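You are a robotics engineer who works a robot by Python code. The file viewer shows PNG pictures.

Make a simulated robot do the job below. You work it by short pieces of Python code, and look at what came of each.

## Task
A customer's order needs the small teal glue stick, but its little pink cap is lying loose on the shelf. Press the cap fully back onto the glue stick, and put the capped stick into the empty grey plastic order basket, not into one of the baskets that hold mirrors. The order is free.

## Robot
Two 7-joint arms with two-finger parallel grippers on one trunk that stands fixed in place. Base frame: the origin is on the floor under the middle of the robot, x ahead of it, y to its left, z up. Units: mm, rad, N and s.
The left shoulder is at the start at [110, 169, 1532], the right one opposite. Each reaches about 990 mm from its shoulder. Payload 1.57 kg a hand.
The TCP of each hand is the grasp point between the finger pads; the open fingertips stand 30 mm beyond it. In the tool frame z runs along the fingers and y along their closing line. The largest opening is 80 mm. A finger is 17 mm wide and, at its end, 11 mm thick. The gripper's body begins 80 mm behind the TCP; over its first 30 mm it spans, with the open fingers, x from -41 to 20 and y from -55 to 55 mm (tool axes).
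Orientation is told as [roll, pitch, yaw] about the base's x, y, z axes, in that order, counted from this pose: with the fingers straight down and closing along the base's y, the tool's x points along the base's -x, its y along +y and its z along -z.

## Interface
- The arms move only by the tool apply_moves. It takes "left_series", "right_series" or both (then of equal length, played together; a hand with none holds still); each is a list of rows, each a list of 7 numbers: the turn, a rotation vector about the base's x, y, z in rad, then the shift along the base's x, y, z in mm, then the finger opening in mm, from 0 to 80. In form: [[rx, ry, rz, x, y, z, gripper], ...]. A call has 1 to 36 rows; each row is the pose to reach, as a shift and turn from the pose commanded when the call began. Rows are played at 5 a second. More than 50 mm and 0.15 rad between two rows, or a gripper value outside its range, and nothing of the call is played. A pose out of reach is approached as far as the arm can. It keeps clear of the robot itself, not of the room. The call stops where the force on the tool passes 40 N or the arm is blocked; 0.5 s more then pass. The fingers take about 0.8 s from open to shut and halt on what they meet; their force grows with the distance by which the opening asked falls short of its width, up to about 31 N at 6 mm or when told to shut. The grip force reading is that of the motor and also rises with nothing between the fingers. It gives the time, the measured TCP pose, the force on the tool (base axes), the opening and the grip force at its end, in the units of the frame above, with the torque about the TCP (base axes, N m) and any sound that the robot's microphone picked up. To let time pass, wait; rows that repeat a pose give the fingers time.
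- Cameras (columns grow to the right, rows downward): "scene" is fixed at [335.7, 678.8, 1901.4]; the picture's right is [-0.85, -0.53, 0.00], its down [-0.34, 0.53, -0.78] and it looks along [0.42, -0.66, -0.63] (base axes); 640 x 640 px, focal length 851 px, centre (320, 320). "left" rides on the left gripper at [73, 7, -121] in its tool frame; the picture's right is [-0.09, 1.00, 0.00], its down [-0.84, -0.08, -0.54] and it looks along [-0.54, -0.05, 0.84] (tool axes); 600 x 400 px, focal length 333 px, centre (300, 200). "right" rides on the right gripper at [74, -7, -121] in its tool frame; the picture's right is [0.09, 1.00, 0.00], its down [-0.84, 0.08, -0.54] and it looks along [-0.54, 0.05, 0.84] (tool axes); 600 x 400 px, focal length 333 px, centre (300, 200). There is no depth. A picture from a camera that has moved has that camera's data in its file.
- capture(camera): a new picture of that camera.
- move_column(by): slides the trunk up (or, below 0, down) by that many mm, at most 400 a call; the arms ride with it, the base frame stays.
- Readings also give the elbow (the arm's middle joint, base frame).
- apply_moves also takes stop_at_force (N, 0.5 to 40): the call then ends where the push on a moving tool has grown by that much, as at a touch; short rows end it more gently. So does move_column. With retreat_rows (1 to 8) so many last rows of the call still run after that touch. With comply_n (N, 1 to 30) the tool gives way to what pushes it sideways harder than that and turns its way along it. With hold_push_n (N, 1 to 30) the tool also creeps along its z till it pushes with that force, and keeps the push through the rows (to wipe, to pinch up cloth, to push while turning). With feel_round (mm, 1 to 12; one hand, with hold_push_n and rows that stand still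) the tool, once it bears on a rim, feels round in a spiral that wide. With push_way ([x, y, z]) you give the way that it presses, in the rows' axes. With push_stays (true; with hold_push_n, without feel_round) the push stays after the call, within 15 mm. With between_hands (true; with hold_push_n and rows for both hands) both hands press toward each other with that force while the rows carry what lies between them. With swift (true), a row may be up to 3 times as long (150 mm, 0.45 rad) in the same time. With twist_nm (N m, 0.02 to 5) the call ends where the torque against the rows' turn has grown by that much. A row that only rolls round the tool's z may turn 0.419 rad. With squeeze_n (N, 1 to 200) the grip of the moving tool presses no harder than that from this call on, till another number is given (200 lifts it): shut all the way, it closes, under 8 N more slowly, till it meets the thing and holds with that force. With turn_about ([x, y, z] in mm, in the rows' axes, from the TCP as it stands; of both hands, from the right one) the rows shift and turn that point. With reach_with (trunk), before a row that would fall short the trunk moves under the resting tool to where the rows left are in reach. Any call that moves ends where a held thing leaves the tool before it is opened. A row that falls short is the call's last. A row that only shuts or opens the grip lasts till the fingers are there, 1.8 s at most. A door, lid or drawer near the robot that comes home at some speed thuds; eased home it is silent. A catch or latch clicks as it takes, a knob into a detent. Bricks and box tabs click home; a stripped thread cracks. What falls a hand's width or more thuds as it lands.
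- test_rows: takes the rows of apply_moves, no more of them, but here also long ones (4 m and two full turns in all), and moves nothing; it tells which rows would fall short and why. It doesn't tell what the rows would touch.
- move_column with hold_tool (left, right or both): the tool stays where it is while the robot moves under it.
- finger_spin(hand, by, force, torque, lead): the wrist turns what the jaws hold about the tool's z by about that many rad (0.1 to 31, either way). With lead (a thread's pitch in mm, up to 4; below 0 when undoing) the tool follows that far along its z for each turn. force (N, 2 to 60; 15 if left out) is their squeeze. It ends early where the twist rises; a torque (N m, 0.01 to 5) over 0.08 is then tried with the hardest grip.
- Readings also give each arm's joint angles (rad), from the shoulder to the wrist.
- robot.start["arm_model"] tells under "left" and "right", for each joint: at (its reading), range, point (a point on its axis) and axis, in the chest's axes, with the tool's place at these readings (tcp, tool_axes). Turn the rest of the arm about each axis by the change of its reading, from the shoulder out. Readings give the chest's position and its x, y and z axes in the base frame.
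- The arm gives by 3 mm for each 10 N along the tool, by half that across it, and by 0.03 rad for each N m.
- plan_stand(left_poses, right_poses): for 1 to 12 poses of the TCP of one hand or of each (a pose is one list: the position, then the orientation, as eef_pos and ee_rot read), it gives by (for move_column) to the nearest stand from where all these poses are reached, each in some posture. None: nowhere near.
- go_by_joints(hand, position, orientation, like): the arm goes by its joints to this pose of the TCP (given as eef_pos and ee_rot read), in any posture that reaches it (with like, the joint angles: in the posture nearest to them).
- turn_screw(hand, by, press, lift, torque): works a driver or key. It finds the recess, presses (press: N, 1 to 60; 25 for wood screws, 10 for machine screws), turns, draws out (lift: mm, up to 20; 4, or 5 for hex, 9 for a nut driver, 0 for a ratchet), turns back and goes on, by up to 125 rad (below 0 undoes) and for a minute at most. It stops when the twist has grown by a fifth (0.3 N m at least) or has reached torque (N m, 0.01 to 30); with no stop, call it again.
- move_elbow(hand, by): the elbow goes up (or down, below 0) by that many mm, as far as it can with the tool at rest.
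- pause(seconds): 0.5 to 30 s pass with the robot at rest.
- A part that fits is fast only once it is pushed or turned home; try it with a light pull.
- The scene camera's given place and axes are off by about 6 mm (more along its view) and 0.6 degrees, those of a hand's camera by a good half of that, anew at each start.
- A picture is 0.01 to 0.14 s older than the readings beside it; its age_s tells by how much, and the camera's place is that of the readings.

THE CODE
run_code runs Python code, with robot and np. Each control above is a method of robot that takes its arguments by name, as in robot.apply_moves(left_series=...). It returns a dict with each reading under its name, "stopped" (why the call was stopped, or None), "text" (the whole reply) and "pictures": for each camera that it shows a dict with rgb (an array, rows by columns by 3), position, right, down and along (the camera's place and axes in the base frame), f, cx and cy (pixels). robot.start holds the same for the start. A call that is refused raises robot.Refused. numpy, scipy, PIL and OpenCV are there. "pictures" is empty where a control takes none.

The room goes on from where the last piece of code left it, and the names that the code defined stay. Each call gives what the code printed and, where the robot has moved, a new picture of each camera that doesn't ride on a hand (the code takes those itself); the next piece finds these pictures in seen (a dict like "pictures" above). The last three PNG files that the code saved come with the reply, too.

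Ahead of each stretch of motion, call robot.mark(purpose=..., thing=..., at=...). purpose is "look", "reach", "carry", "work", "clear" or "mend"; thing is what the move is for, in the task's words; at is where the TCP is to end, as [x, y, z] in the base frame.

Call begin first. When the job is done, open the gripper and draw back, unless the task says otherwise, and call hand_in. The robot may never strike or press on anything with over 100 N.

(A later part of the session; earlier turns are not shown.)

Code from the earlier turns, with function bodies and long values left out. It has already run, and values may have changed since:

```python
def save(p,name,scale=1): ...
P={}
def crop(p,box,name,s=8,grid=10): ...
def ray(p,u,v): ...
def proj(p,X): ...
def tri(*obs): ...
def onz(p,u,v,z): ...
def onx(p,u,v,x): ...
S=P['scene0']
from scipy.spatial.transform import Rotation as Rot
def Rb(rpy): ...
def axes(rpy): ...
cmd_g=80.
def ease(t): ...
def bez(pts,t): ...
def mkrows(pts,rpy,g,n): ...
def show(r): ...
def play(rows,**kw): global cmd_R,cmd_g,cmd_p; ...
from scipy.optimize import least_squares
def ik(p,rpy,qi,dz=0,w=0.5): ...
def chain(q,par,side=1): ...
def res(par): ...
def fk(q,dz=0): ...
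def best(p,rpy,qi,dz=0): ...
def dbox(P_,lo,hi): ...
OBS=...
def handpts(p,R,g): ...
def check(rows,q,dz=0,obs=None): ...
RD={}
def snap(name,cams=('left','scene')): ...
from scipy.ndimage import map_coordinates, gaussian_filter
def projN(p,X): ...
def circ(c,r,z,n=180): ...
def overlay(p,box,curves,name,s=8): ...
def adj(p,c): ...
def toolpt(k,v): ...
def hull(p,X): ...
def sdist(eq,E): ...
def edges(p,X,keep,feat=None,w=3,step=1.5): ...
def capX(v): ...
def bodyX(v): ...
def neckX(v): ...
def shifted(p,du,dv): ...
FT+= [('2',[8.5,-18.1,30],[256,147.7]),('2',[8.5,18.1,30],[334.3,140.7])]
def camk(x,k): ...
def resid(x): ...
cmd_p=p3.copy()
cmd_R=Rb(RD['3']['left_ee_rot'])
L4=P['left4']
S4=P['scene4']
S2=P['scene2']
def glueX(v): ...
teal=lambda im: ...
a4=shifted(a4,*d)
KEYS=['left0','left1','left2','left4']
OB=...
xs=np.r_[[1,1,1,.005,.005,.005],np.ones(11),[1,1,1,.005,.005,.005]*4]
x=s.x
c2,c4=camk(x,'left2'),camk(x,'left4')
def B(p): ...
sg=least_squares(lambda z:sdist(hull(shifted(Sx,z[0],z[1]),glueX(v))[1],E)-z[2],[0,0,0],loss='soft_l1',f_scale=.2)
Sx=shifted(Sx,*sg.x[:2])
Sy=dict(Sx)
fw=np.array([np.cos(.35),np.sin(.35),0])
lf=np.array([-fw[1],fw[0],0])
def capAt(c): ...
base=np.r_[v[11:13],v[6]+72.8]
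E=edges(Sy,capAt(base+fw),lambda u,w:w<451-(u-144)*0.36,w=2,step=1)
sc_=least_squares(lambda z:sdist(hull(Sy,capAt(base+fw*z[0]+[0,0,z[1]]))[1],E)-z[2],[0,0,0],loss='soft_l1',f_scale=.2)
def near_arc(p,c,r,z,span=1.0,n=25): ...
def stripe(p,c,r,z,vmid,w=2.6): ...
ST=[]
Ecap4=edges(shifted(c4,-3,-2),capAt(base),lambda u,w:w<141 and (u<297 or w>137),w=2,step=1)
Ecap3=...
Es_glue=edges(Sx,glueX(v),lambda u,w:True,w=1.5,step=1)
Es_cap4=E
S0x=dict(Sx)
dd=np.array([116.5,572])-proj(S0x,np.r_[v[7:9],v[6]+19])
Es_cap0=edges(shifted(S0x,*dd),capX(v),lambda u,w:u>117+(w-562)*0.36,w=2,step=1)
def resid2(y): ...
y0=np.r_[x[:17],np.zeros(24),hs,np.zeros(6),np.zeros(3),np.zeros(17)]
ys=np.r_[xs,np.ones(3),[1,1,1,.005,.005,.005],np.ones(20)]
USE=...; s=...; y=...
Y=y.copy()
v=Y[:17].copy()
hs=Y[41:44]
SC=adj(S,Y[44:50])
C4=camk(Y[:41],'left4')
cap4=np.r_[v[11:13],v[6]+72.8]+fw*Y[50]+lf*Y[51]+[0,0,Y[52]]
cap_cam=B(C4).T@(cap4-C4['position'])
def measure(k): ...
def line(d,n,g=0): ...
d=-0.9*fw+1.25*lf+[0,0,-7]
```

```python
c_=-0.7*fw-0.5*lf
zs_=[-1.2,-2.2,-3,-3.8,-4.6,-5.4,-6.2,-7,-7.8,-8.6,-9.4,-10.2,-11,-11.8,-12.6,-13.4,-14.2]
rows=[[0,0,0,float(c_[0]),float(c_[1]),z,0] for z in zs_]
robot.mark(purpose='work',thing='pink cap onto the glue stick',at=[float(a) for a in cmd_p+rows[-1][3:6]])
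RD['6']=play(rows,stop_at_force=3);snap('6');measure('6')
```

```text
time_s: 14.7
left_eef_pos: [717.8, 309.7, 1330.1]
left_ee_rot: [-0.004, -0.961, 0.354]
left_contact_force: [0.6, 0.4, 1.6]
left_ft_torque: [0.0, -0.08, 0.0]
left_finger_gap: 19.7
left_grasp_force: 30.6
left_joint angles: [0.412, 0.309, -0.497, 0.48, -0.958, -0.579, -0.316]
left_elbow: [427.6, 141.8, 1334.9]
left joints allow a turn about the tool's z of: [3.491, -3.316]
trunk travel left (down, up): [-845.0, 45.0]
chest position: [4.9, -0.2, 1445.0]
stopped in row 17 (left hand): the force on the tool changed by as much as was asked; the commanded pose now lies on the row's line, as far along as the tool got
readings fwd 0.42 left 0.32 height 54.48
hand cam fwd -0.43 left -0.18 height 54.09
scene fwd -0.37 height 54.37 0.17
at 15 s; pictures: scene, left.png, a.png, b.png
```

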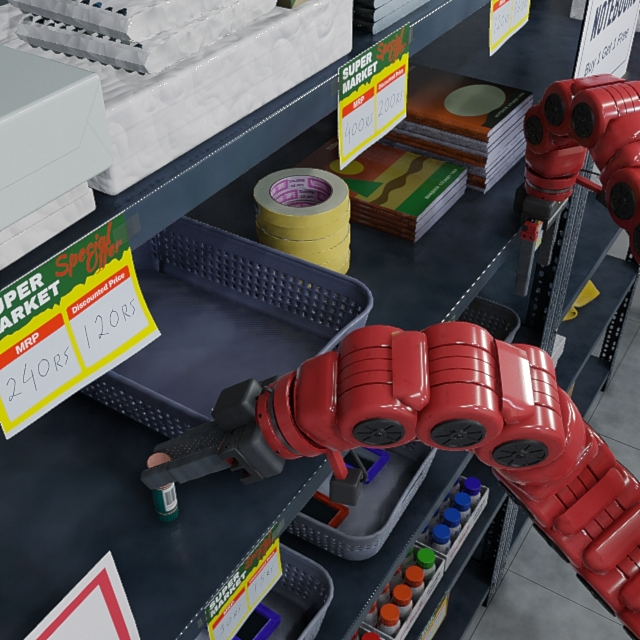

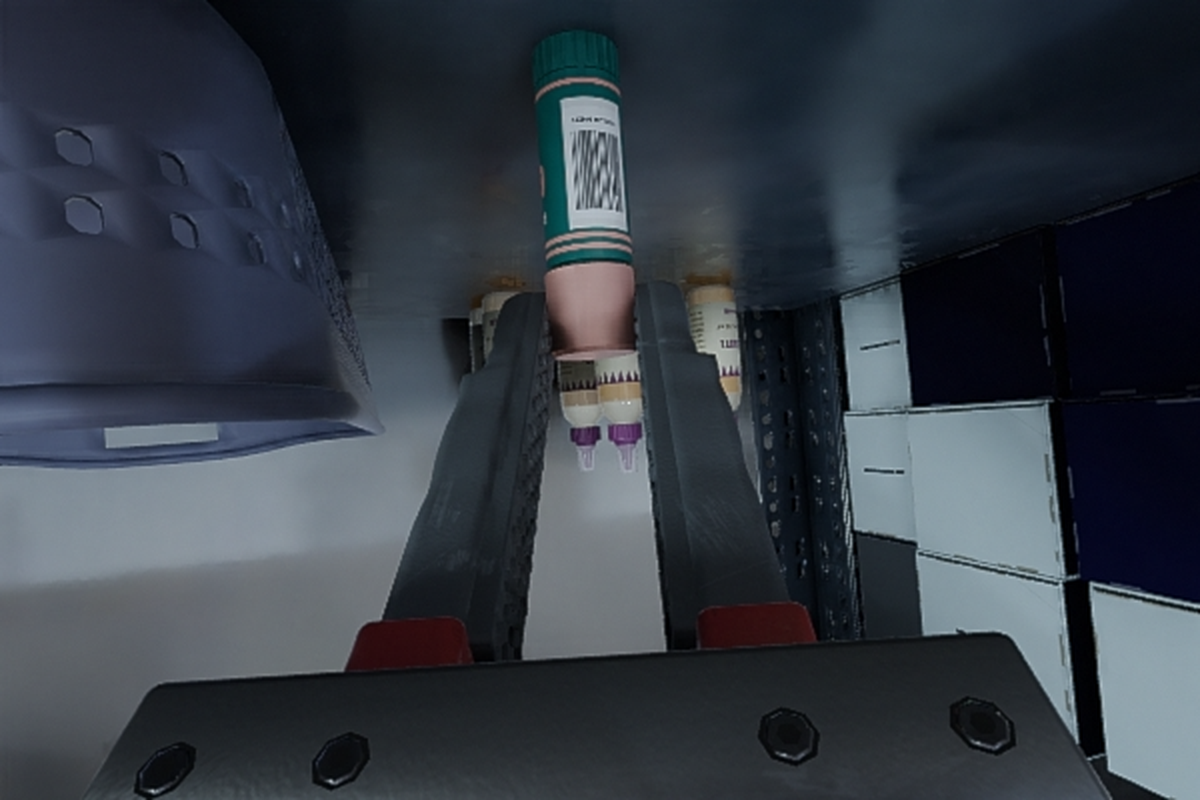

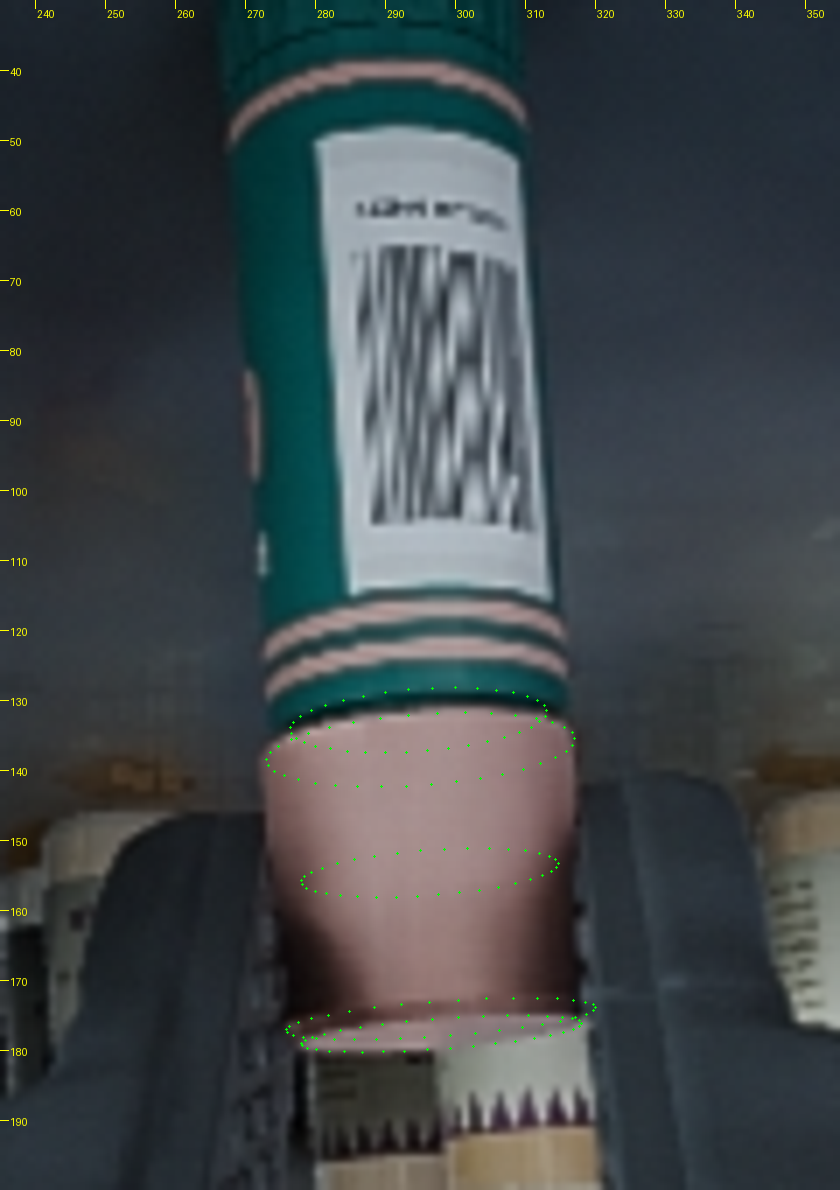

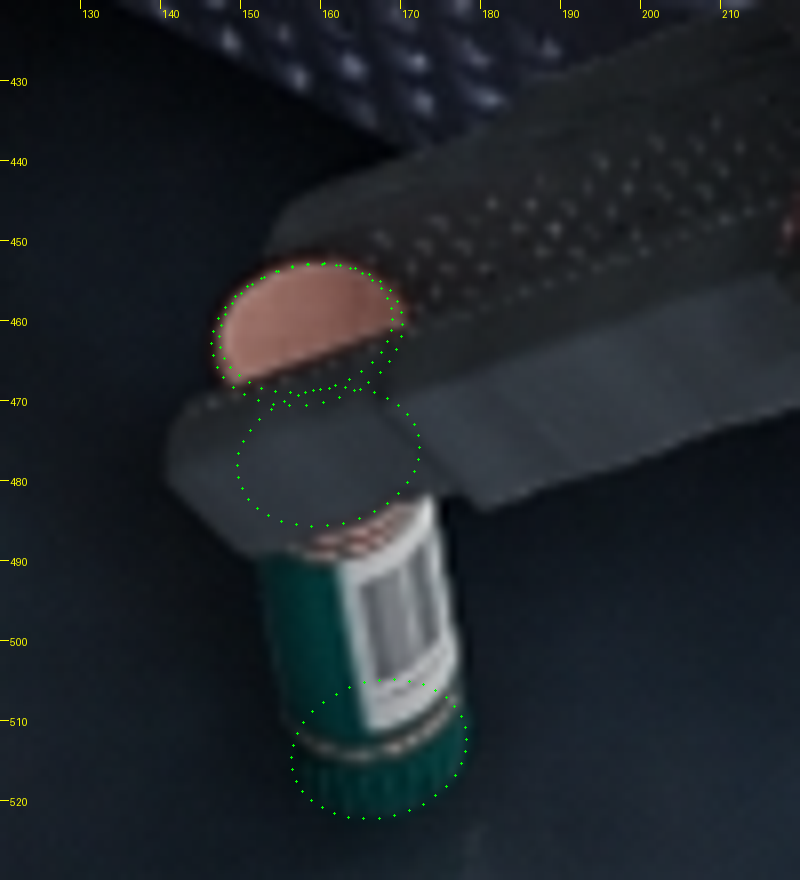

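```python
dd_=0.3*fw+[0,0,-1]
rows=[[0,0,0,*map(float,dd_*z),0] for z in [0.8,1.6,2.4,3.1,3.8,4.4,5.0]]
robot.mark(purpose='work',thing='press the pink cap home',at=[float(a) for a in cmd_p+[0,0,-1.5]])
RD['7']=play(rows,stop_at_force=24);snap('7');measure('7')
crop(P['left7'],(255,100,335,190),'a.png',12)
```

```text
time_s: 16.4
left_eef_pos: [717.0, 310.3, 1328.6]
left_ee_rot: [-0.005, -0.968, 0.352]
left_contact_force: [-0.6, 0.6, 10.6]
left_ft_torque: [0.12, -0.21, 0.02]
left_finger_gap: 19.7
left_grasp_force: 31.2
left_joint angles: [0.412, 0.305, -0.497, 0.48, -0.953, -0.574, -0.319]
left_elbow: [425.7, 142.6, 1331.4]
left joints allow a turn about the tool's z of: [3.491, -3.316]
trunk travel left (down, up): [-845.0, 45.0]
chest position: [3.3, -0.1, 1445.6]
heard: snap
readings fwd 0.65 left 1.17 height 52.64
hand cam fwd -0.07 left 0.21 height 52.93
scene fwd -0.25 height 52.51 0.28
at 16 s; pictures: scene, left.png, b.png, a.png
```

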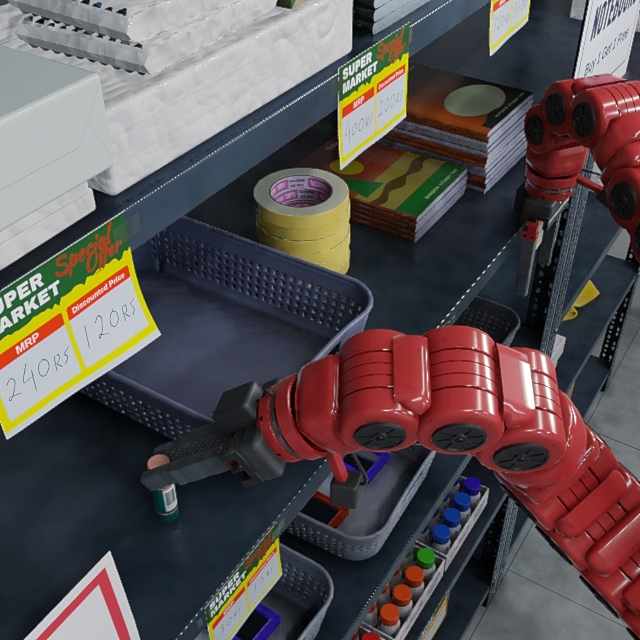

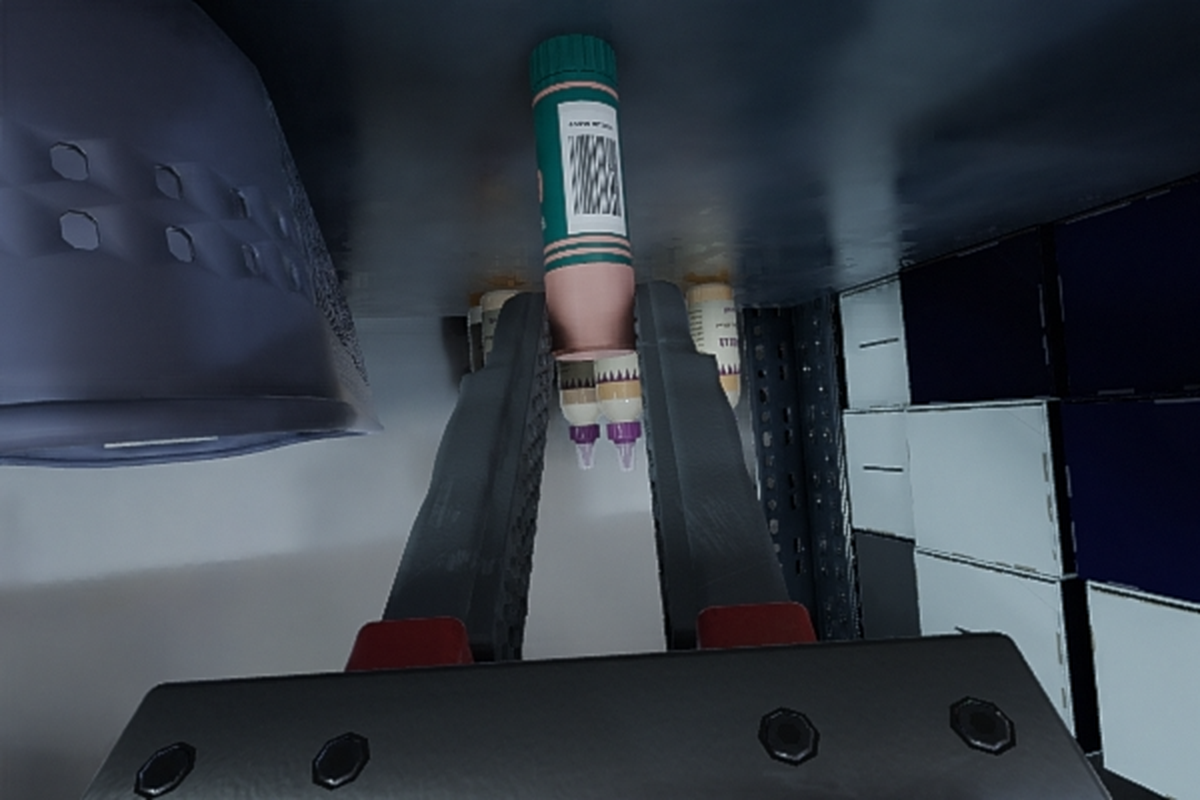

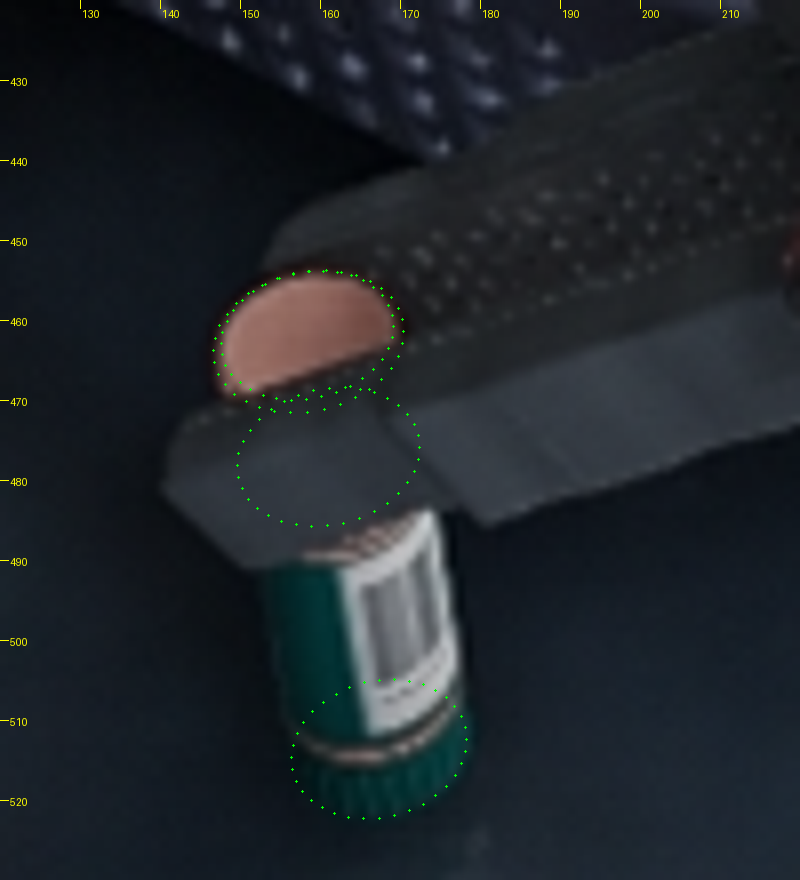

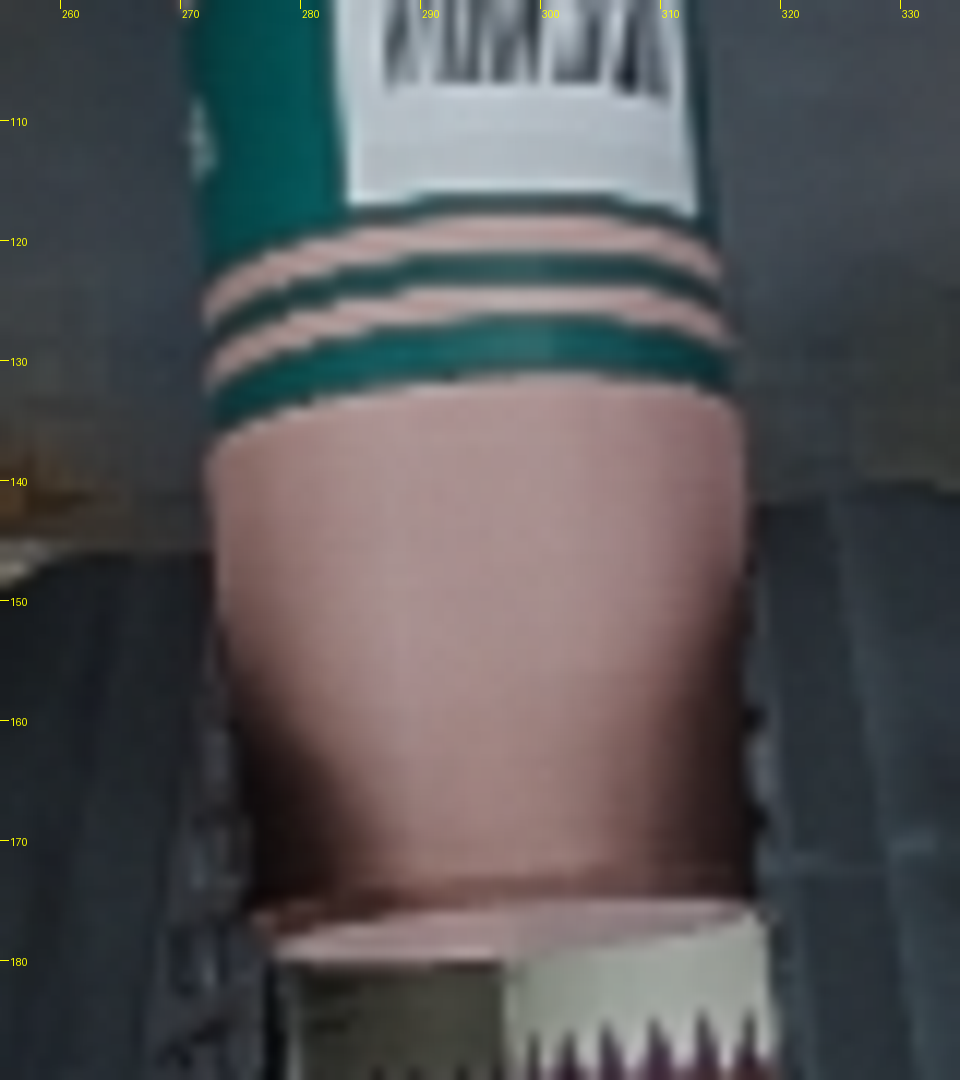

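```python
d=np.array([-1.4,-0.5,20.])
robot.mark(purpose='work',thing='light pull on the pink cap to check that it holds',at=[float(a) for a in cmd_p+d])
RD['8']=play(line(d,4));snap('8')
crop(P['left8'],(255,100,335,190),'a.png',10)
print('tag2',[onx(SC,u,w,xx) for xx in (642,630) for u,w in [(339,68),(341,169),(407,117)]])
print('tag1',[onx(SC,u,w,xx) for xx in (642,630) for u,w in [(125,214),(161,333)]])
OBS={k:b for k,b in OBS.items() if k in('shelf','tag1','tag2','upper')}
OBS['front']=([664,-5,1250],[696,268,1340]);OBS['leftw']=([664,238,1250],[1000,268,1340])
p8=cmd_p.copy();o8=cmd_R.as_euler('xyz');print(p8,o8)
for yaw in (o8[2],0.1):
    o=np.array([o8[0],o8[1],yaw]);T=np.array([742,150,1345.])
    rows=mkrows([p8+[0,2,95],[716,305,1465],[716,230,1445],[726,150,1465],[742,150,1410],T],o,0,18)
    print(yaw,robot.test_rows(left_series=rows)['text'])
    check(rows,np.array(RD['8']['left_joint angles']),obs=['tag2','upper','front','leftw'])
```

```text
time_s: 17.8
left_eef_pos: [718.2, 310.1, 1344.5]
left_ee_rot: [-0.007, -0.956, 0.353]
left_contact_force: [0.6, -0.5, -0.1]
left_ft_torque: [0.02, 0.01, -0.02]
left_finger_gap: 19.7
left_grasp_force: 31.2
left_joint angles: [0.415, 0.323, -0.49, 0.476, -0.955, -0.593, -0.304]
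left_elbow: [431.5, 143.7, 1343.8]
left joints allow a turn about the tool's z of: [2.967, -3.142]
trunk travel left (down, up): [-845.0, 45.0]
chest position: [5.7, -0.7, 1444.2]
tag2 [array([ 642. ,  167.2, 1655.3]), array([ 642. ,  161.7, 1571.1]), array([ 642. ,   50.1, 1570.7]), array([ 630. ,  187.3, 1664.8]), array([ 630. ,  182. , 1583.9]), array([ 630. ,   74.8, 1583.5])]
tag1 [array([ 642. ,  393.6, 1650.1]), array([ 642.,  380., 1556.]), array([ 630. ,  404.7, 1659.8]), array([ 630. ,  391.7, 1569.4])]
[ 717.80905907  309.71434671 1345.1       ] [-0.004 -0.961  0.354]
0.354 every row is in reach
[ 718.  310. 1350.] [ 0.42  0.32 -0.49  0.47 -0.95 -0.59 -0.29] 0 {'tag2': (122, 95), 'upper': (158, 119), 'front': (27, 66), 'leftw': (26, 66)}
[ 718.  310. 1363.] [ 0.43  0.34 -0.49  0.47 -0.95 -0.6  -0.28] 0 {'tag2': (111, 88), 'upper': (145, 108), 'front': (36, 77), 'leftw': (32, 77)}
[ 718.  309. 1382.] [ 0.45  0.36 -0.49  0.46 -0.94 -0.61 -0.26] 0 {'tag2': (97, 79), 'upper': (127, 93), 'front': (49, 94), 'leftw': (40, 94)}
[ 718.  307. 1401.] [ 0.46  0.38 -0.49  0.45 -0.93 -0.63 -0.23] 0 {'tag2': (81, 70), 'upper': (107, 79), 'front': (63, 112), 'leftw': (50, 112)}
[ 717.  302. 1419.] [ 0.47  0.4  -0.49  0.44 -0.93 -0.64 -0.2 ] 0 {'tag2': (66, 61), 'upper': (89, 66), 'front': (75, 128), 'leftw': (61, 128)}
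[ 717.  291. 1433.] [ 0.46  0.41 -0.49  0.43 -0.93 -0.65 -0.17] 0 {'tag2': (50, 46), 'upper': (75, 53), 'front': (84, 141), 'leftw': (71, 141)}
[ 718.  275. 1443.] [ 0.43  0.43 -0.49  0.43 -0.95 -0.66 -0.14] 0 {'tag2': (32, 29), 'upper': (66, 45), 'front': (89, 150), 'leftw': (78, 150)}
[ 719.  253. 1447.] [ 0.39  0.43 -0.49  0.42 -0.98 -0.66 -0.11] 0 {'tag2': (14, 10), 'upper': (61, 40), 'front': (91, 154), 'leftw': (83, 156)}
[ 721.  229. 1448.] [ 0.34  0.43 -0.49  0.42 -1.02 -0.65 -0.08] 0 {'tag2': (13, -5), 'upper': (61, 39), 'front': (92, 153), 'leftw': (83, 160)}
[ 725.  205. 1444.] [ 0.28  0.43 -0.49  0.41 -1.06 -0.65 -0.04] 0 {'tag2': (11, -9), 'upper': (65, 41), 'front': (90, 149), 'leftw': (80, 163)}
[ 728.  184. 1435.] [ 0.24  0.43 -0.49  0.4  -1.08 -0.64 -0.  ] 0 {'tag2': (18, -6), 'upper': (73, 47), 'front': (84, 140), 'leftw': (79, 163)}
[ 732.  168. 1423.] [ 0.2   0.42 -0.48  0.4  -1.1  -0.63  0.02] 0 {'tag2': (30, 2), 'upper': (85, 53), 'front': (77, 127), 'leftw': (77, 160)}
[ 736.  158. 1407.] [ 0.17  0.4  -0.48  0.4  -1.12 -0.61  0.04] 0 {'tag2': (46, 16), 'upper': (101, 62), 'front': (67, 111), 'leftw': (74, 152)}
[ 739.  153. 1390.] [ 0.15  0.39 -0.48  0.4  -1.13 -0.6   0.05] 0 {'tag2': (64, 26), 'upper': (118, 74), 'front': (54, 93), 'leftw': (71, 142)}
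[ 741.  151. 1373.] [ 0.13  0.37 -0.48  0.41 -1.14 -0.58  0.05] 0 {'tag2': (81, 37), 'upper': (136, 87), 'front': (42, 76), 'leftw': (68, 131)}
[ 742.  150. 1358.] [ 0.12  0.35 -0.48  0.41 -1.15 -0.57  0.05] 0 {'tag2': (95, 47), 'upper': (150, 100), 'front': (31, 62), 'leftw': (66, 122)}
[ 742.  150. 1348.] [ 0.12  0.34 -0.48  0.41 -1.15 -0.56  0.05] 0 {'tag2': (105, 55), 'upper': (160, 108), 'front': (23, 53), 'leftw': (65, 116)}
[ 742.  150. 1345.] [ 0.11  0.34 -0.47  0.41 -1.15 -0.56  0.04] 0 {'tag2': (109, 58), 'upper': (163, 111), 'front': (20, 50), 'leftw': (65, 114)}
0.1 every row is in reach
[ 718.  310. 1350.] [ 0.42  0.32 -0.49  0.47 -0.95 -0.59 -0.29] 0 {'tag2': (122, 96), 'upper': (158, 119), 'front': (27, 66), 'leftw': (26, 66)}
[ 718.  310. 1363.] [ 0.43  0.34 -0.49  0.47 -0.94 -0.6  -0.28] 0 {'tag2': (111, 89), 'upper': (145, 108), 'front': (36, 78), 'leftw': (32, 78)}
[ 718.  309. 1382.] [ 0.46  0.36 -0.49  0.46 -0.93 -0.62 -0.27] 0 {'tag2': (97, 81), 'upper': (127, 94), 'front': (49, 94), 'leftw': (39, 94)}
[ 718.  307. 1401.] [ 0.48  0.38 -0.5   0.45 -0.91 -0.63 -0.26] 0 {'tag2': (83, 75), 'upper': (107, 80), 'front': (63, 112), 'leftw': (49, 112)}
[ 717.  302. 1419.] [ 0.5   0.4  -0.5   0.44 -0.88 -0.65 -0.24] 0 {'tag2': (68, 67), 'upper': (89, 67), 'front': (75, 129), 'leftw': (61, 129)}
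[ 717.  291. 1433.] [ 0.5   0.41 -0.5   0.44 -0.87 -0.66 -0.22] 0 {'tag2': (54, 54), 'upper': (75, 55), 'front': (83, 142), 'leftw': (71, 142)}
[ 718.  275. 1443.] [ 0.49  0.42 -0.51  0.43 -0.87 -0.66 -0.2 ] 0 {'tag2': (36, 39), 'upper': (66, 46), 'front': (89, 151), 'leftw': (78, 151)}
[ 719.  253. 1447.] [ 0.45  0.43 -0.51  0.43 -0.89 -0.67 -0.19] 0 {'tag2': (16, 22), 'upper': (61, 42), 'front': (91, 155), 'leftw': (83, 156)}
[ 721.  229. 1448.] [ 0.41  0.43 -0.52  0.43 -0.92 -0.66 -0.18] 0 {'tag2': (6, 6), 'upper': (61, 41), 'front': (93, 155), 'leftw': (83, 158)}
[ 725.  205. 1444.] [ 0.36  0.42 -0.52  0.43 -0.94 -0.66 -0.17] 0 {'tag2': (10, -3), 'upper': (65, 43), 'front': (91, 150), 'leftw': (81, 158)}
[ 728.  184. 1435.] [ 0.32  0.42 -0.52  0.43 -0.96 -0.65 -0.16] 0 {'tag2': (18, -2), 'upper': (73, 49), 'front': (86, 141), 'leftw': (80, 156)}
[ 732.  168. 1423.] [ 0.29  0.4  -0.52  0.43 -0.97 -0.63 -0.16] 0 {'tag2': (30, 5), 'upper': (85, 59), 'front': (79, 129), 'leftw': (79, 150)}
[ 736.  158. 1407.] [ 0.26  0.39 -0.52  0.43 -0.98 -0.62 -0.17] 0 {'tag2': (46, 18), 'upper': (101, 68), 'front': (68, 113), 'leftw': (77, 140)}
[ 739.  153. 1390.] [ 0.24  0.37 -0.52  0.43 -0.98 -0.61 -0.19] 0 {'tag2': (64, 34), 'upper': (118, 79), 'front': (56, 95), 'leftw': (74, 127)}
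[ 741.  151. 1373.] [ 0.23  0.35 -0.52  0.44 -0.97 -0.59 -0.21] 0 {'tag2': (81, 43), 'upper': (136, 92), 'front': (43, 79), 'leftw': (72, 113)}
[ 742.  150. 1358.] [ 0.22  0.34 -0.52  0.45 -0.97 -0.58 -0.24] 0 {'tag2': (96, 53), 'upper': (150, 104), 'front': (32, 65), 'leftw': (63, 102)}
[ 742.  150. 1348.] [ 0.22  0.33 -0.52  0.45 -0.96 -0.57 -0.25] 0 {'tag2': (105, 61), 'upper': (160, 113), 'front': (24, 56), 'leftw': (55, 95)}
[ 742.  150. 1345.] [ 0.21  0.32 -0.52  0.45 -0.96 -0.57 -0.26] 0 {'tag2': (109, 64), 'upper': (163, 116), 'front': (21, 53), 'leftw': (53, 93)}
at 18 s; pictures: scene, left.png, a.png
```

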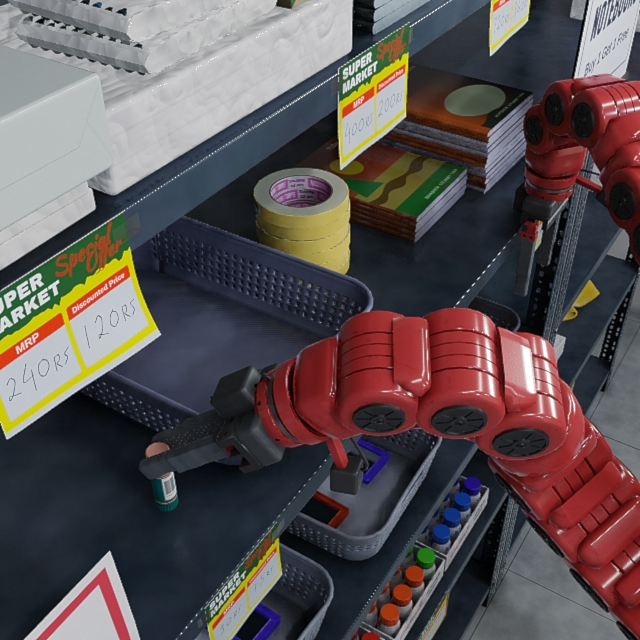

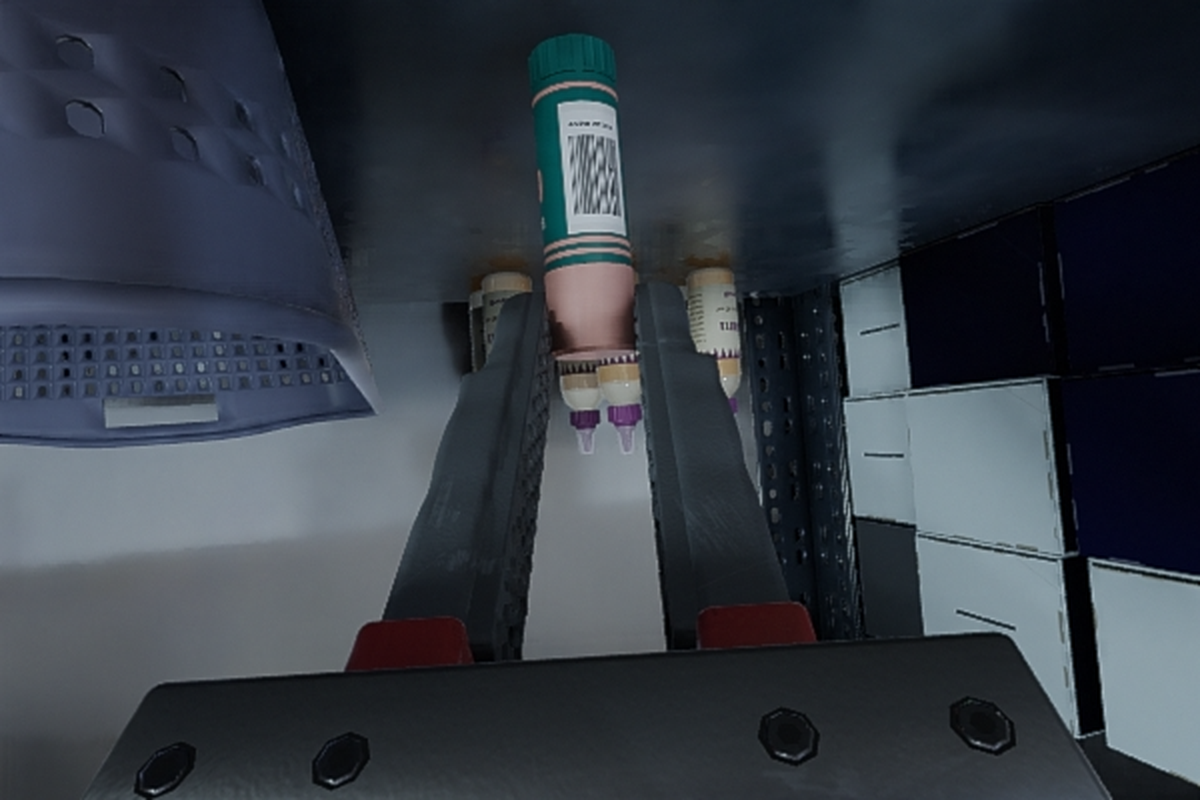

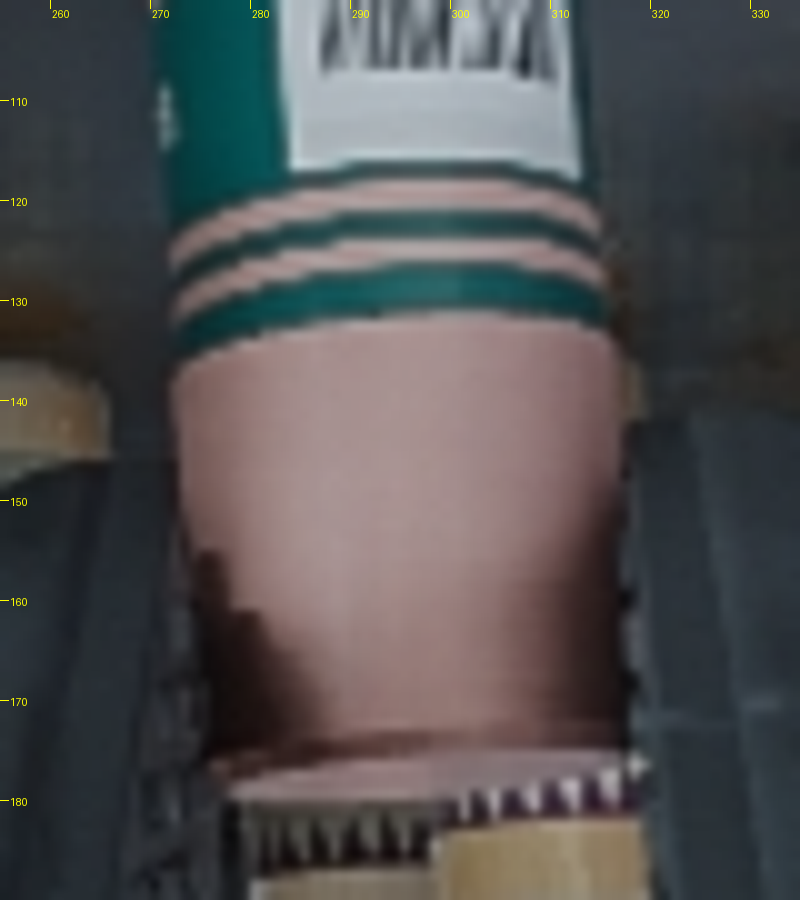

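```python
OBS['tag2']=([634,45,1568],[650,175,1650])
o=np.array([o8[0],o8[1],0.15]);T=np.array([742,170,1342.])
rows=mkrows([p8+[-2,4,80],[708,312,1455],[704,245,1440],[708,172,1458],[742,170,1395],T],o,0,18)
t=robot.test_rows(left_series=rows)['text'];print(t)
check(rows,np.array(RD['8']['left_joint angles']),obs=['tag2','tag1','front','leftw'])
st_tool=(np.r_[circ(v[11:13],10.5,1250,16),circ(v[11:13],10.5,1275,16),circ(v[11:13],10.5,1300,16)]-[717.3,310.1,1329])@axes(o8)
for r in rows:
    Q=st_tool@axes((Rot.from_rotvec(r[:3])*cmd_R).as_euler('xyz')).T+cmd_p+r[3:6]
    print(Q[:16].mean(0).round(0),int(dbox(Q,*OBS['leftw'])),int(dbox(Q,*OBS['front'])))
```

```text
every row is in reach
[ 718.  310. 1349.] [ 0.42  0.32 -0.49  0.47 -0.95 -0.59 -0.29] 0 {'tag1': (101, 106), 'tag2': (123, 94), 'front': (27, 66), 'leftw': (26, 66)}
[ 717.  310. 1361.] [ 0.43  0.34 -0.49  0.47 -0.94 -0.6  -0.29] 0 {'tag1': (91, 98), 'tag2': (114, 88), 'front': (34, 76), 'leftw': (31, 76)}
[ 717.  311. 1377.] [ 0.45  0.35 -0.49  0.46 -0.94 -0.61 -0.28] 0 {'tag1': (76, 87), 'tag2': (100, 81), 'front': (45, 90), 'leftw': (38, 90)}
[ 715.  309. 1394.] [ 0.47  0.37 -0.5   0.46 -0.92 -0.63 -0.27] 0 {'tag1': (62, 77), 'tag2': (86, 74), 'front': (57, 106), 'leftw': (46, 106)}
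[ 714.  305. 1411.] [ 0.48  0.39 -0.5   0.45 -0.91 -0.64 -0.26] 0 {'tag1': (53, 72), 'tag2': (72, 69), 'front': (67, 122), 'leftw': (55, 122)}
[ 712.  297. 1424.] [ 0.49  0.4  -0.51  0.45 -0.91 -0.65 -0.26] 0 {'tag1': (53, 74), 'tag2': (57, 58), 'front': (74, 135), 'leftw': (63, 135)}
[ 711.  283. 1434.] [ 0.47  0.41 -0.51  0.45 -0.93 -0.66 -0.25] 0 {'tag1': (60, 84), 'tag2': (41, 45), 'front': (79, 145), 'leftw': (69, 145)}
[ 710.  264. 1439.] [ 0.43  0.41 -0.52  0.45 -0.95 -0.66 -0.25] 0 {'tag1': (75, 99), 'tag2': (25, 31), 'front': (81, 150), 'leftw': (74, 150)}
[ 711.  243. 1439.] [ 0.39  0.41 -0.52  0.45 -0.99 -0.66 -0.24] 0 {'tag1': (94, 117), 'tag2': (20, 19), 'front': (81, 150), 'leftw': (74, 152)}
[ 714.  221. 1435.] [ 0.34  0.41 -0.52  0.45 -1.01 -0.65 -0.23] 0 {'tag1': (115, 136), 'tag2': (24, 12), 'front': (78, 146), 'leftw': (70, 151)}
[ 719.  202. 1427.] [ 0.3   0.4  -0.52  0.45 -1.02 -0.64 -0.21] 0 {'tag1': (135, 153), 'tag2': (33, 13), 'front': (73, 136), 'leftw': (65, 146)}
[ 725.  187. 1414.] [ 0.27  0.39 -0.52  0.44 -1.02 -0.63 -0.2 ] 0 {'tag1': (151, 167), 'tag2': (45, 21), 'front': (67, 122), 'leftw': (60, 138)}
[ 731.  178. 1398.] [ 0.25  0.38 -0.52  0.44 -1.02 -0.62 -0.2 ] 0 {'tag1': (164, 178), 'tag2': (61, 33), 'front': (58, 106), 'leftw': (55, 126)}
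[ 736.  173. 1382.] [ 0.24  0.36 -0.51  0.44 -1.   -0.6  -0.2 ] 0 {'tag1': (173, 186), 'tag2': (78, 43), 'front': (47, 88), 'leftw': (52, 113)}
[ 740.  171. 1366.] [ 0.23  0.34 -0.51  0.45 -0.99 -0.59 -0.21] 0 {'tag1': (180, 192), 'tag2': (94, 52), 'front': (36, 72), 'leftw': (51, 100)}
[ 741.  170. 1353.] [ 0.23  0.33 -0.51  0.45 -0.98 -0.58 -0.23] 0 {'tag1': (185, 197), 'tag2': (107, 61), 'front': (27, 60), 'leftw': (49, 90)}
[ 742.  170. 1345.] [ 0.23  0.32 -0.51  0.45 -0.97 -0.57 -0.24] 0 {'tag1': (189, 200), 'tag2': (115, 68), 'front': (21, 53), 'leftw': (42, 84)}
[ 742.  170. 1342.] [ 0.23  0.32 -0.51  0.45 -0.97 -0.57 -0.24] 0 {'tag1': (190, 200), 'tag2': (118, 70), 'front': (19, 50), 'leftw': (40, 82)}
[ 735.  317. 1270.] 38 51
[ 734.  317. 1282.] 38 51
[ 734.  317. 1298.] 38 51
[ 732.  316. 1315.] 37 49
[ 731.  311. 1332.] 32 45
[ 729.  303. 1345.] 24 37
[ 728.  289. 1355.] 17 31
[ 728.  270. 1360.] 19 28
[ 729.  248. 1360.] 20 30
[ 732.  226. 1356.] 16 30
[ 737.  206. 1348.] 22 31
[ 743.  191. 1335.] 36 36
[ 749.  182. 1319.] 45 42
[ 754.  176. 1303.] 51 47
[ 758.  174. 1287.] 53 51
[ 759.  173. 1274.] 54 53
[ 760.  173. 1266.] 54 53
[ 760.  173. 1263.] 54 53
at 18 s; pictures: scene
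```

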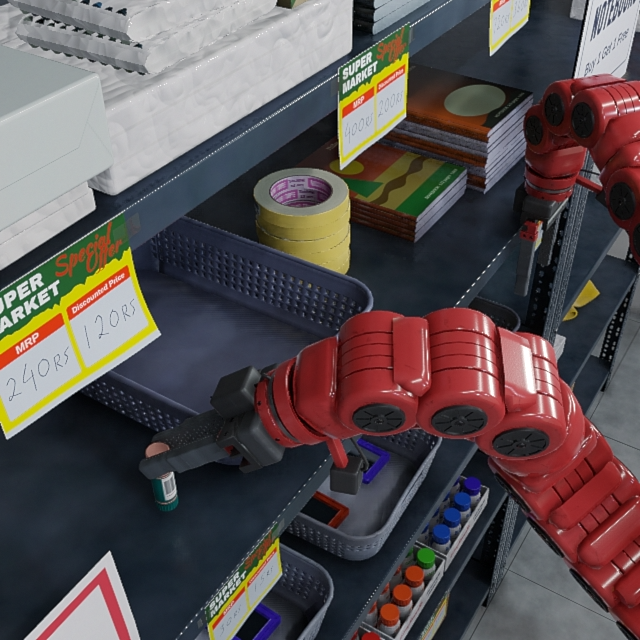

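```python
robot.mark(purpose='carry',thing='capped glue stick into the empty grey order basket',at=[742.,170.,1331.])
RD['9']=play(rows);snap('9')
if RD['9']['stopped'] is None and np.linalg.norm(np.array(RD['9']['left_eef_pos'])-T)<4:
    RD['10']=play([[0,0,0,0,0,-z,0] for z in [2,4,5.5,7,8,9,10,11,12,13,14,15,16]],stop_at_force=2.5);snap('10')
    crop(P['scene10'],(160,250,380,470),'a.png',5,20)
```

```text
time_s: 21.8
left_eef_pos: [742.4, 169.2, 1342.7]
left_ee_rot: [0.003, -0.955, 0.141]
left_contact_force: [0.7, -0.4, 0.0]
left_ft_torque: [-0.01, -0.03, 0.0]
left_finger_gap: 19.7
left_grasp_force: 30.8
left_joint angles: [0.243, 0.325, -0.529, 0.452, -0.995, -0.572, -0.253]
left_elbow: [419.5, 76.3, 1345.3]
left joints allow a turn about the tool's z of: [2.793, -3.142]
trunk travel left (down, up): [-845.0, 45.0]
chest position: [5.6, -1.1, 1444.2]
time_s: 24.4
left_eef_pos: [741.5, 169.9, 1333.3]
left_ee_rot: [0.003, -0.958, 0.143]
left_contact_force: [0.2, 0.3, 1.6]
left_ft_torque: [0.01, -0.04, -0.02]
left_finger_gap: 19.7
left_grasp_force: 30.8
left_joint angles: [0.232, 0.314, -0.529, 0.457, -0.997, -0.564, -0.265]
left_elbow: [414.0, 75.6, 1337.9]
left joints allow a turn about the tool's z of: [2.793, -3.142]
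trunk travel left (down, up): [-845.0, 45.0]
chest position: [5.4, -1.2, 1444.2]
stopped in row 10 (left hand): the force on the tool changed by as much as was asked; the commanded pose now lies on the row's line, as far along as the tool got
at 24 s; pictures: scene, left.png, a.png
```

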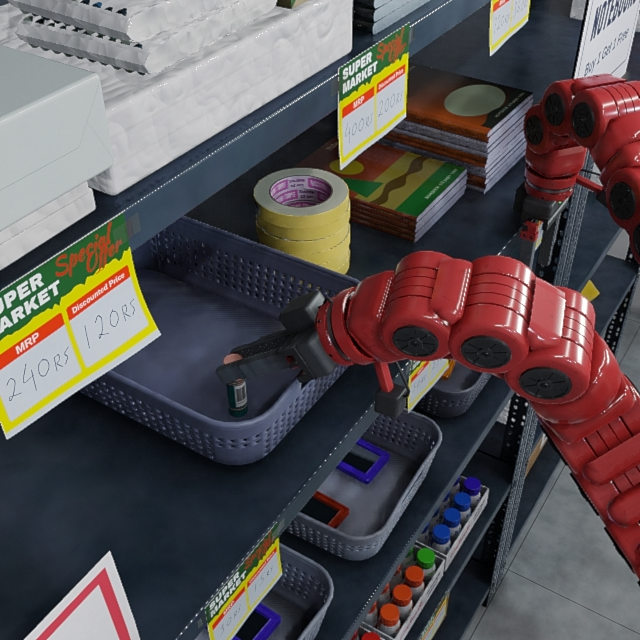

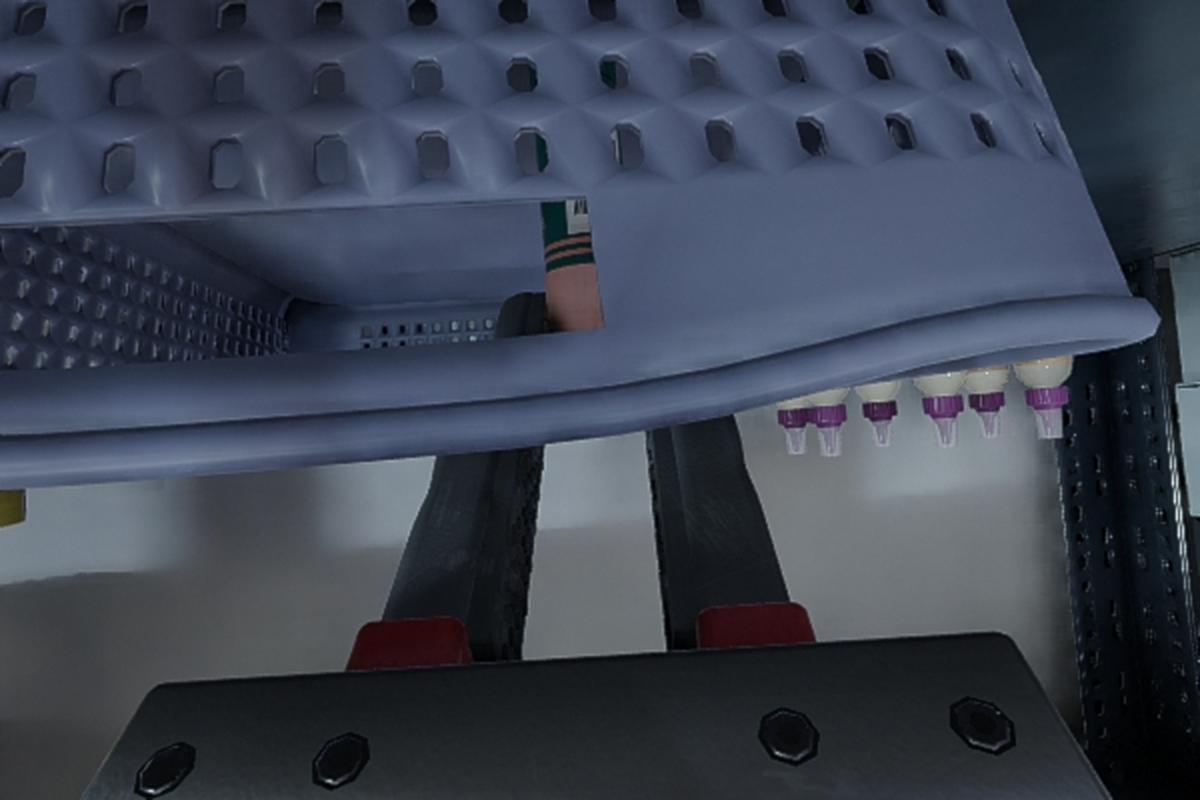

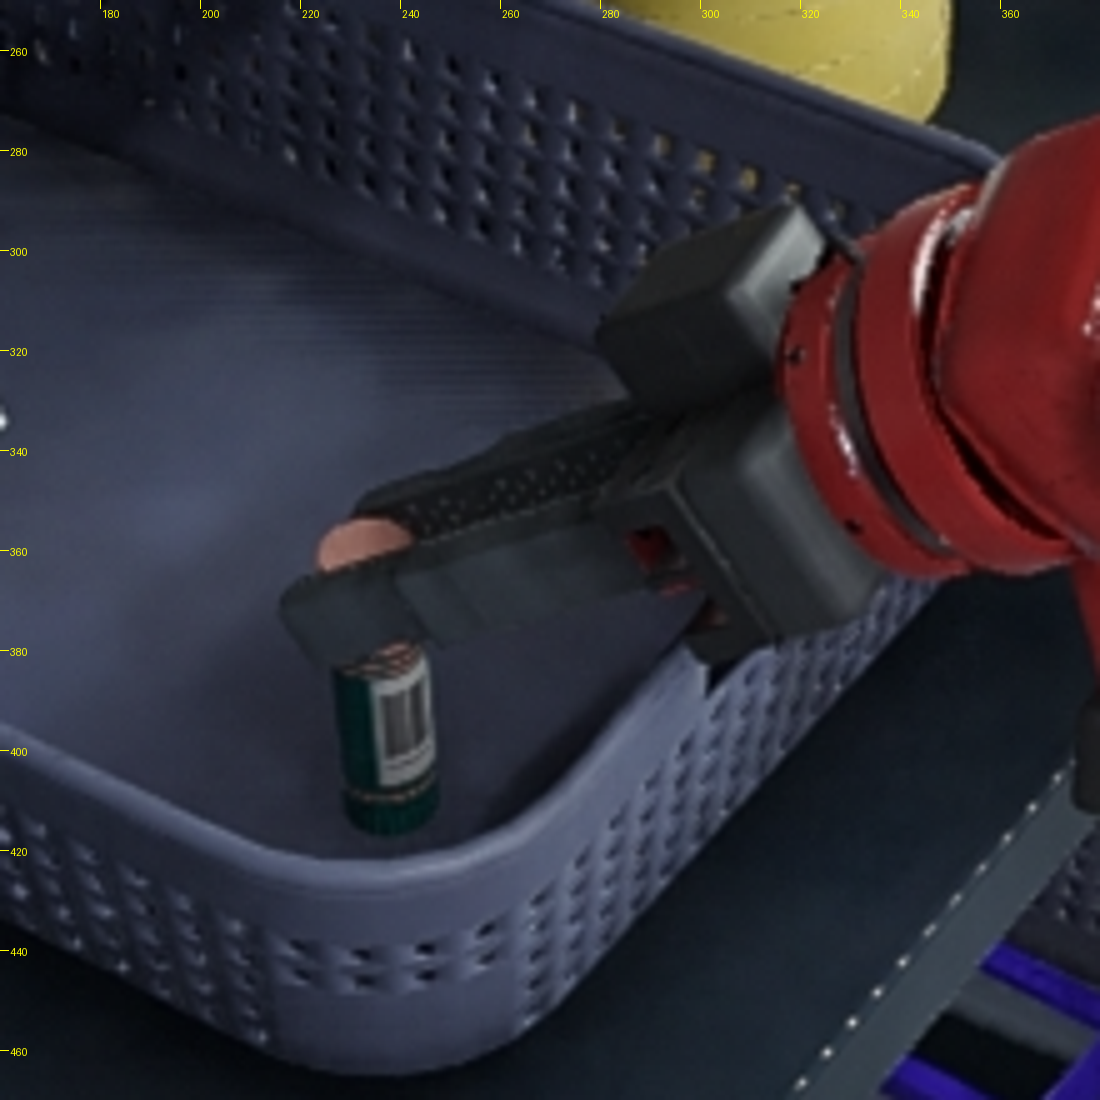

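```python
p10=cmd_p.copy();o10=cmd_R.as_euler('xyz')
T=np.array([672,162,1402.]);o=np.array([0,-1.1,o10[2]])
cg=cmd_g;cmd_g=44.
back=mkrows([p10+[-22,-3,42],T],o,44,9);cmd_g=cg
rows=[[0,0,0,0,0,0,44.]]+back
t=robot.test_rows(left_series=rows)['text'];print(t)
OBS['front']=([664,-5,1250],[690,268,1347])
check(rows,np.array(RD['10']['left_joint angles']),obs=['tag2','front','leftw'])
if t.startswith('every'):
    robot.mark(purpose='clear',thing='capped glue stick',at=[float(a) for a in T])
    RD['11']=play(rows);snap('11')
    crop(P['scene11'],(190,330,290,440),'a.png',9,20)
```

```text
every row is in reach
[ 742.  170. 1333.] [ 0.23  0.31 -0.52  0.45 -0.99 -0.56 -0.25] 0 {'tag2': (126, 77), 'front': (8, 37), 'leftw': (29, 76)}
[ 740.  170. 1336.] [ 0.23  0.31 -0.53  0.45 -1.   -0.56 -0.26] 0 {'tag2': (124, 76), 'front': (9, 40), 'leftw': (29, 79)}
[ 736.  169. 1344.] [ 0.21  0.31 -0.53  0.46 -1.02 -0.56 -0.28] 0 {'tag2': (117, 75), 'front': (12, 48), 'leftw': (29, 85)}
[ 728.  168. 1354.] [ 0.18  0.32 -0.54  0.48 -1.05 -0.56 -0.31] 0 {'tag2': (108, 76), 'front': (16, 59), 'leftw': (31, 95)}
[ 719.  167. 1366.] [ 0.14  0.32 -0.54  0.49 -1.1  -0.56 -0.35] 0 {'tag2': (99, 77), 'front': (19, 73), 'leftw': (33, 107)}
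[ 707.  166. 1377.] [ 0.1   0.32 -0.55  0.51 -1.15 -0.57 -0.4 ] 0 {'tag2': (90, 75), 'front': (24, 88), 'leftw': (37, 120)}
[ 695.  164. 1387.] [ 0.04  0.33 -0.55  0.53 -1.2  -0.56 -0.46] 0 {'tag2': (85, 76), 'front': (26, 102), 'leftw': (43, 133)}
[ 684.  163. 1395.] [-0.01  0.33 -0.55  0.55 -1.24 -0.56 -0.51] 0 {'tag2': (84, 79), 'front': (28, 115), 'leftw': (49, 144)}
[ 675.  162. 1400.] [-0.05  0.33 -0.55  0.56 -1.28 -0.56 -0.54] 0 {'tag2': (85, 83), 'front': (31, 124), 'leftw': (54, 152)}
[ 672.  162. 1402.] [-0.06  0.33 -0.55  0.57 -1.29 -0.56 -0.55] 0 {'tag2': (86, 85), 'front': (33, 127), 'leftw': (55, 155)}
time_s: 27.3
left_eef_pos: [673.2, 162.1, 1400.5]
left_ee_rot: [-0.007, -1.093, 0.146]
left_contact_force: [-0.3, 0.8, 0.5]
left_ft_torque: [0.04, 0.0, 0.03]
left_finger_gap: 43.8
left_grasp_force: 0.1
left_joint angles: [-0.096, 0.34, -0.464, 0.576, -1.196, -0.602, -0.545]
left_elbow: [380.2, 20.4, 1373.6]
left joints allow a turn about the tool's z of: [2.618, -3.491]
trunk travel left (down, up): [-845.0, 45.0]
chest position: [4.1, -1.3, 1445.3]
at 27 s; pictures: scene, left.png, a.png
```

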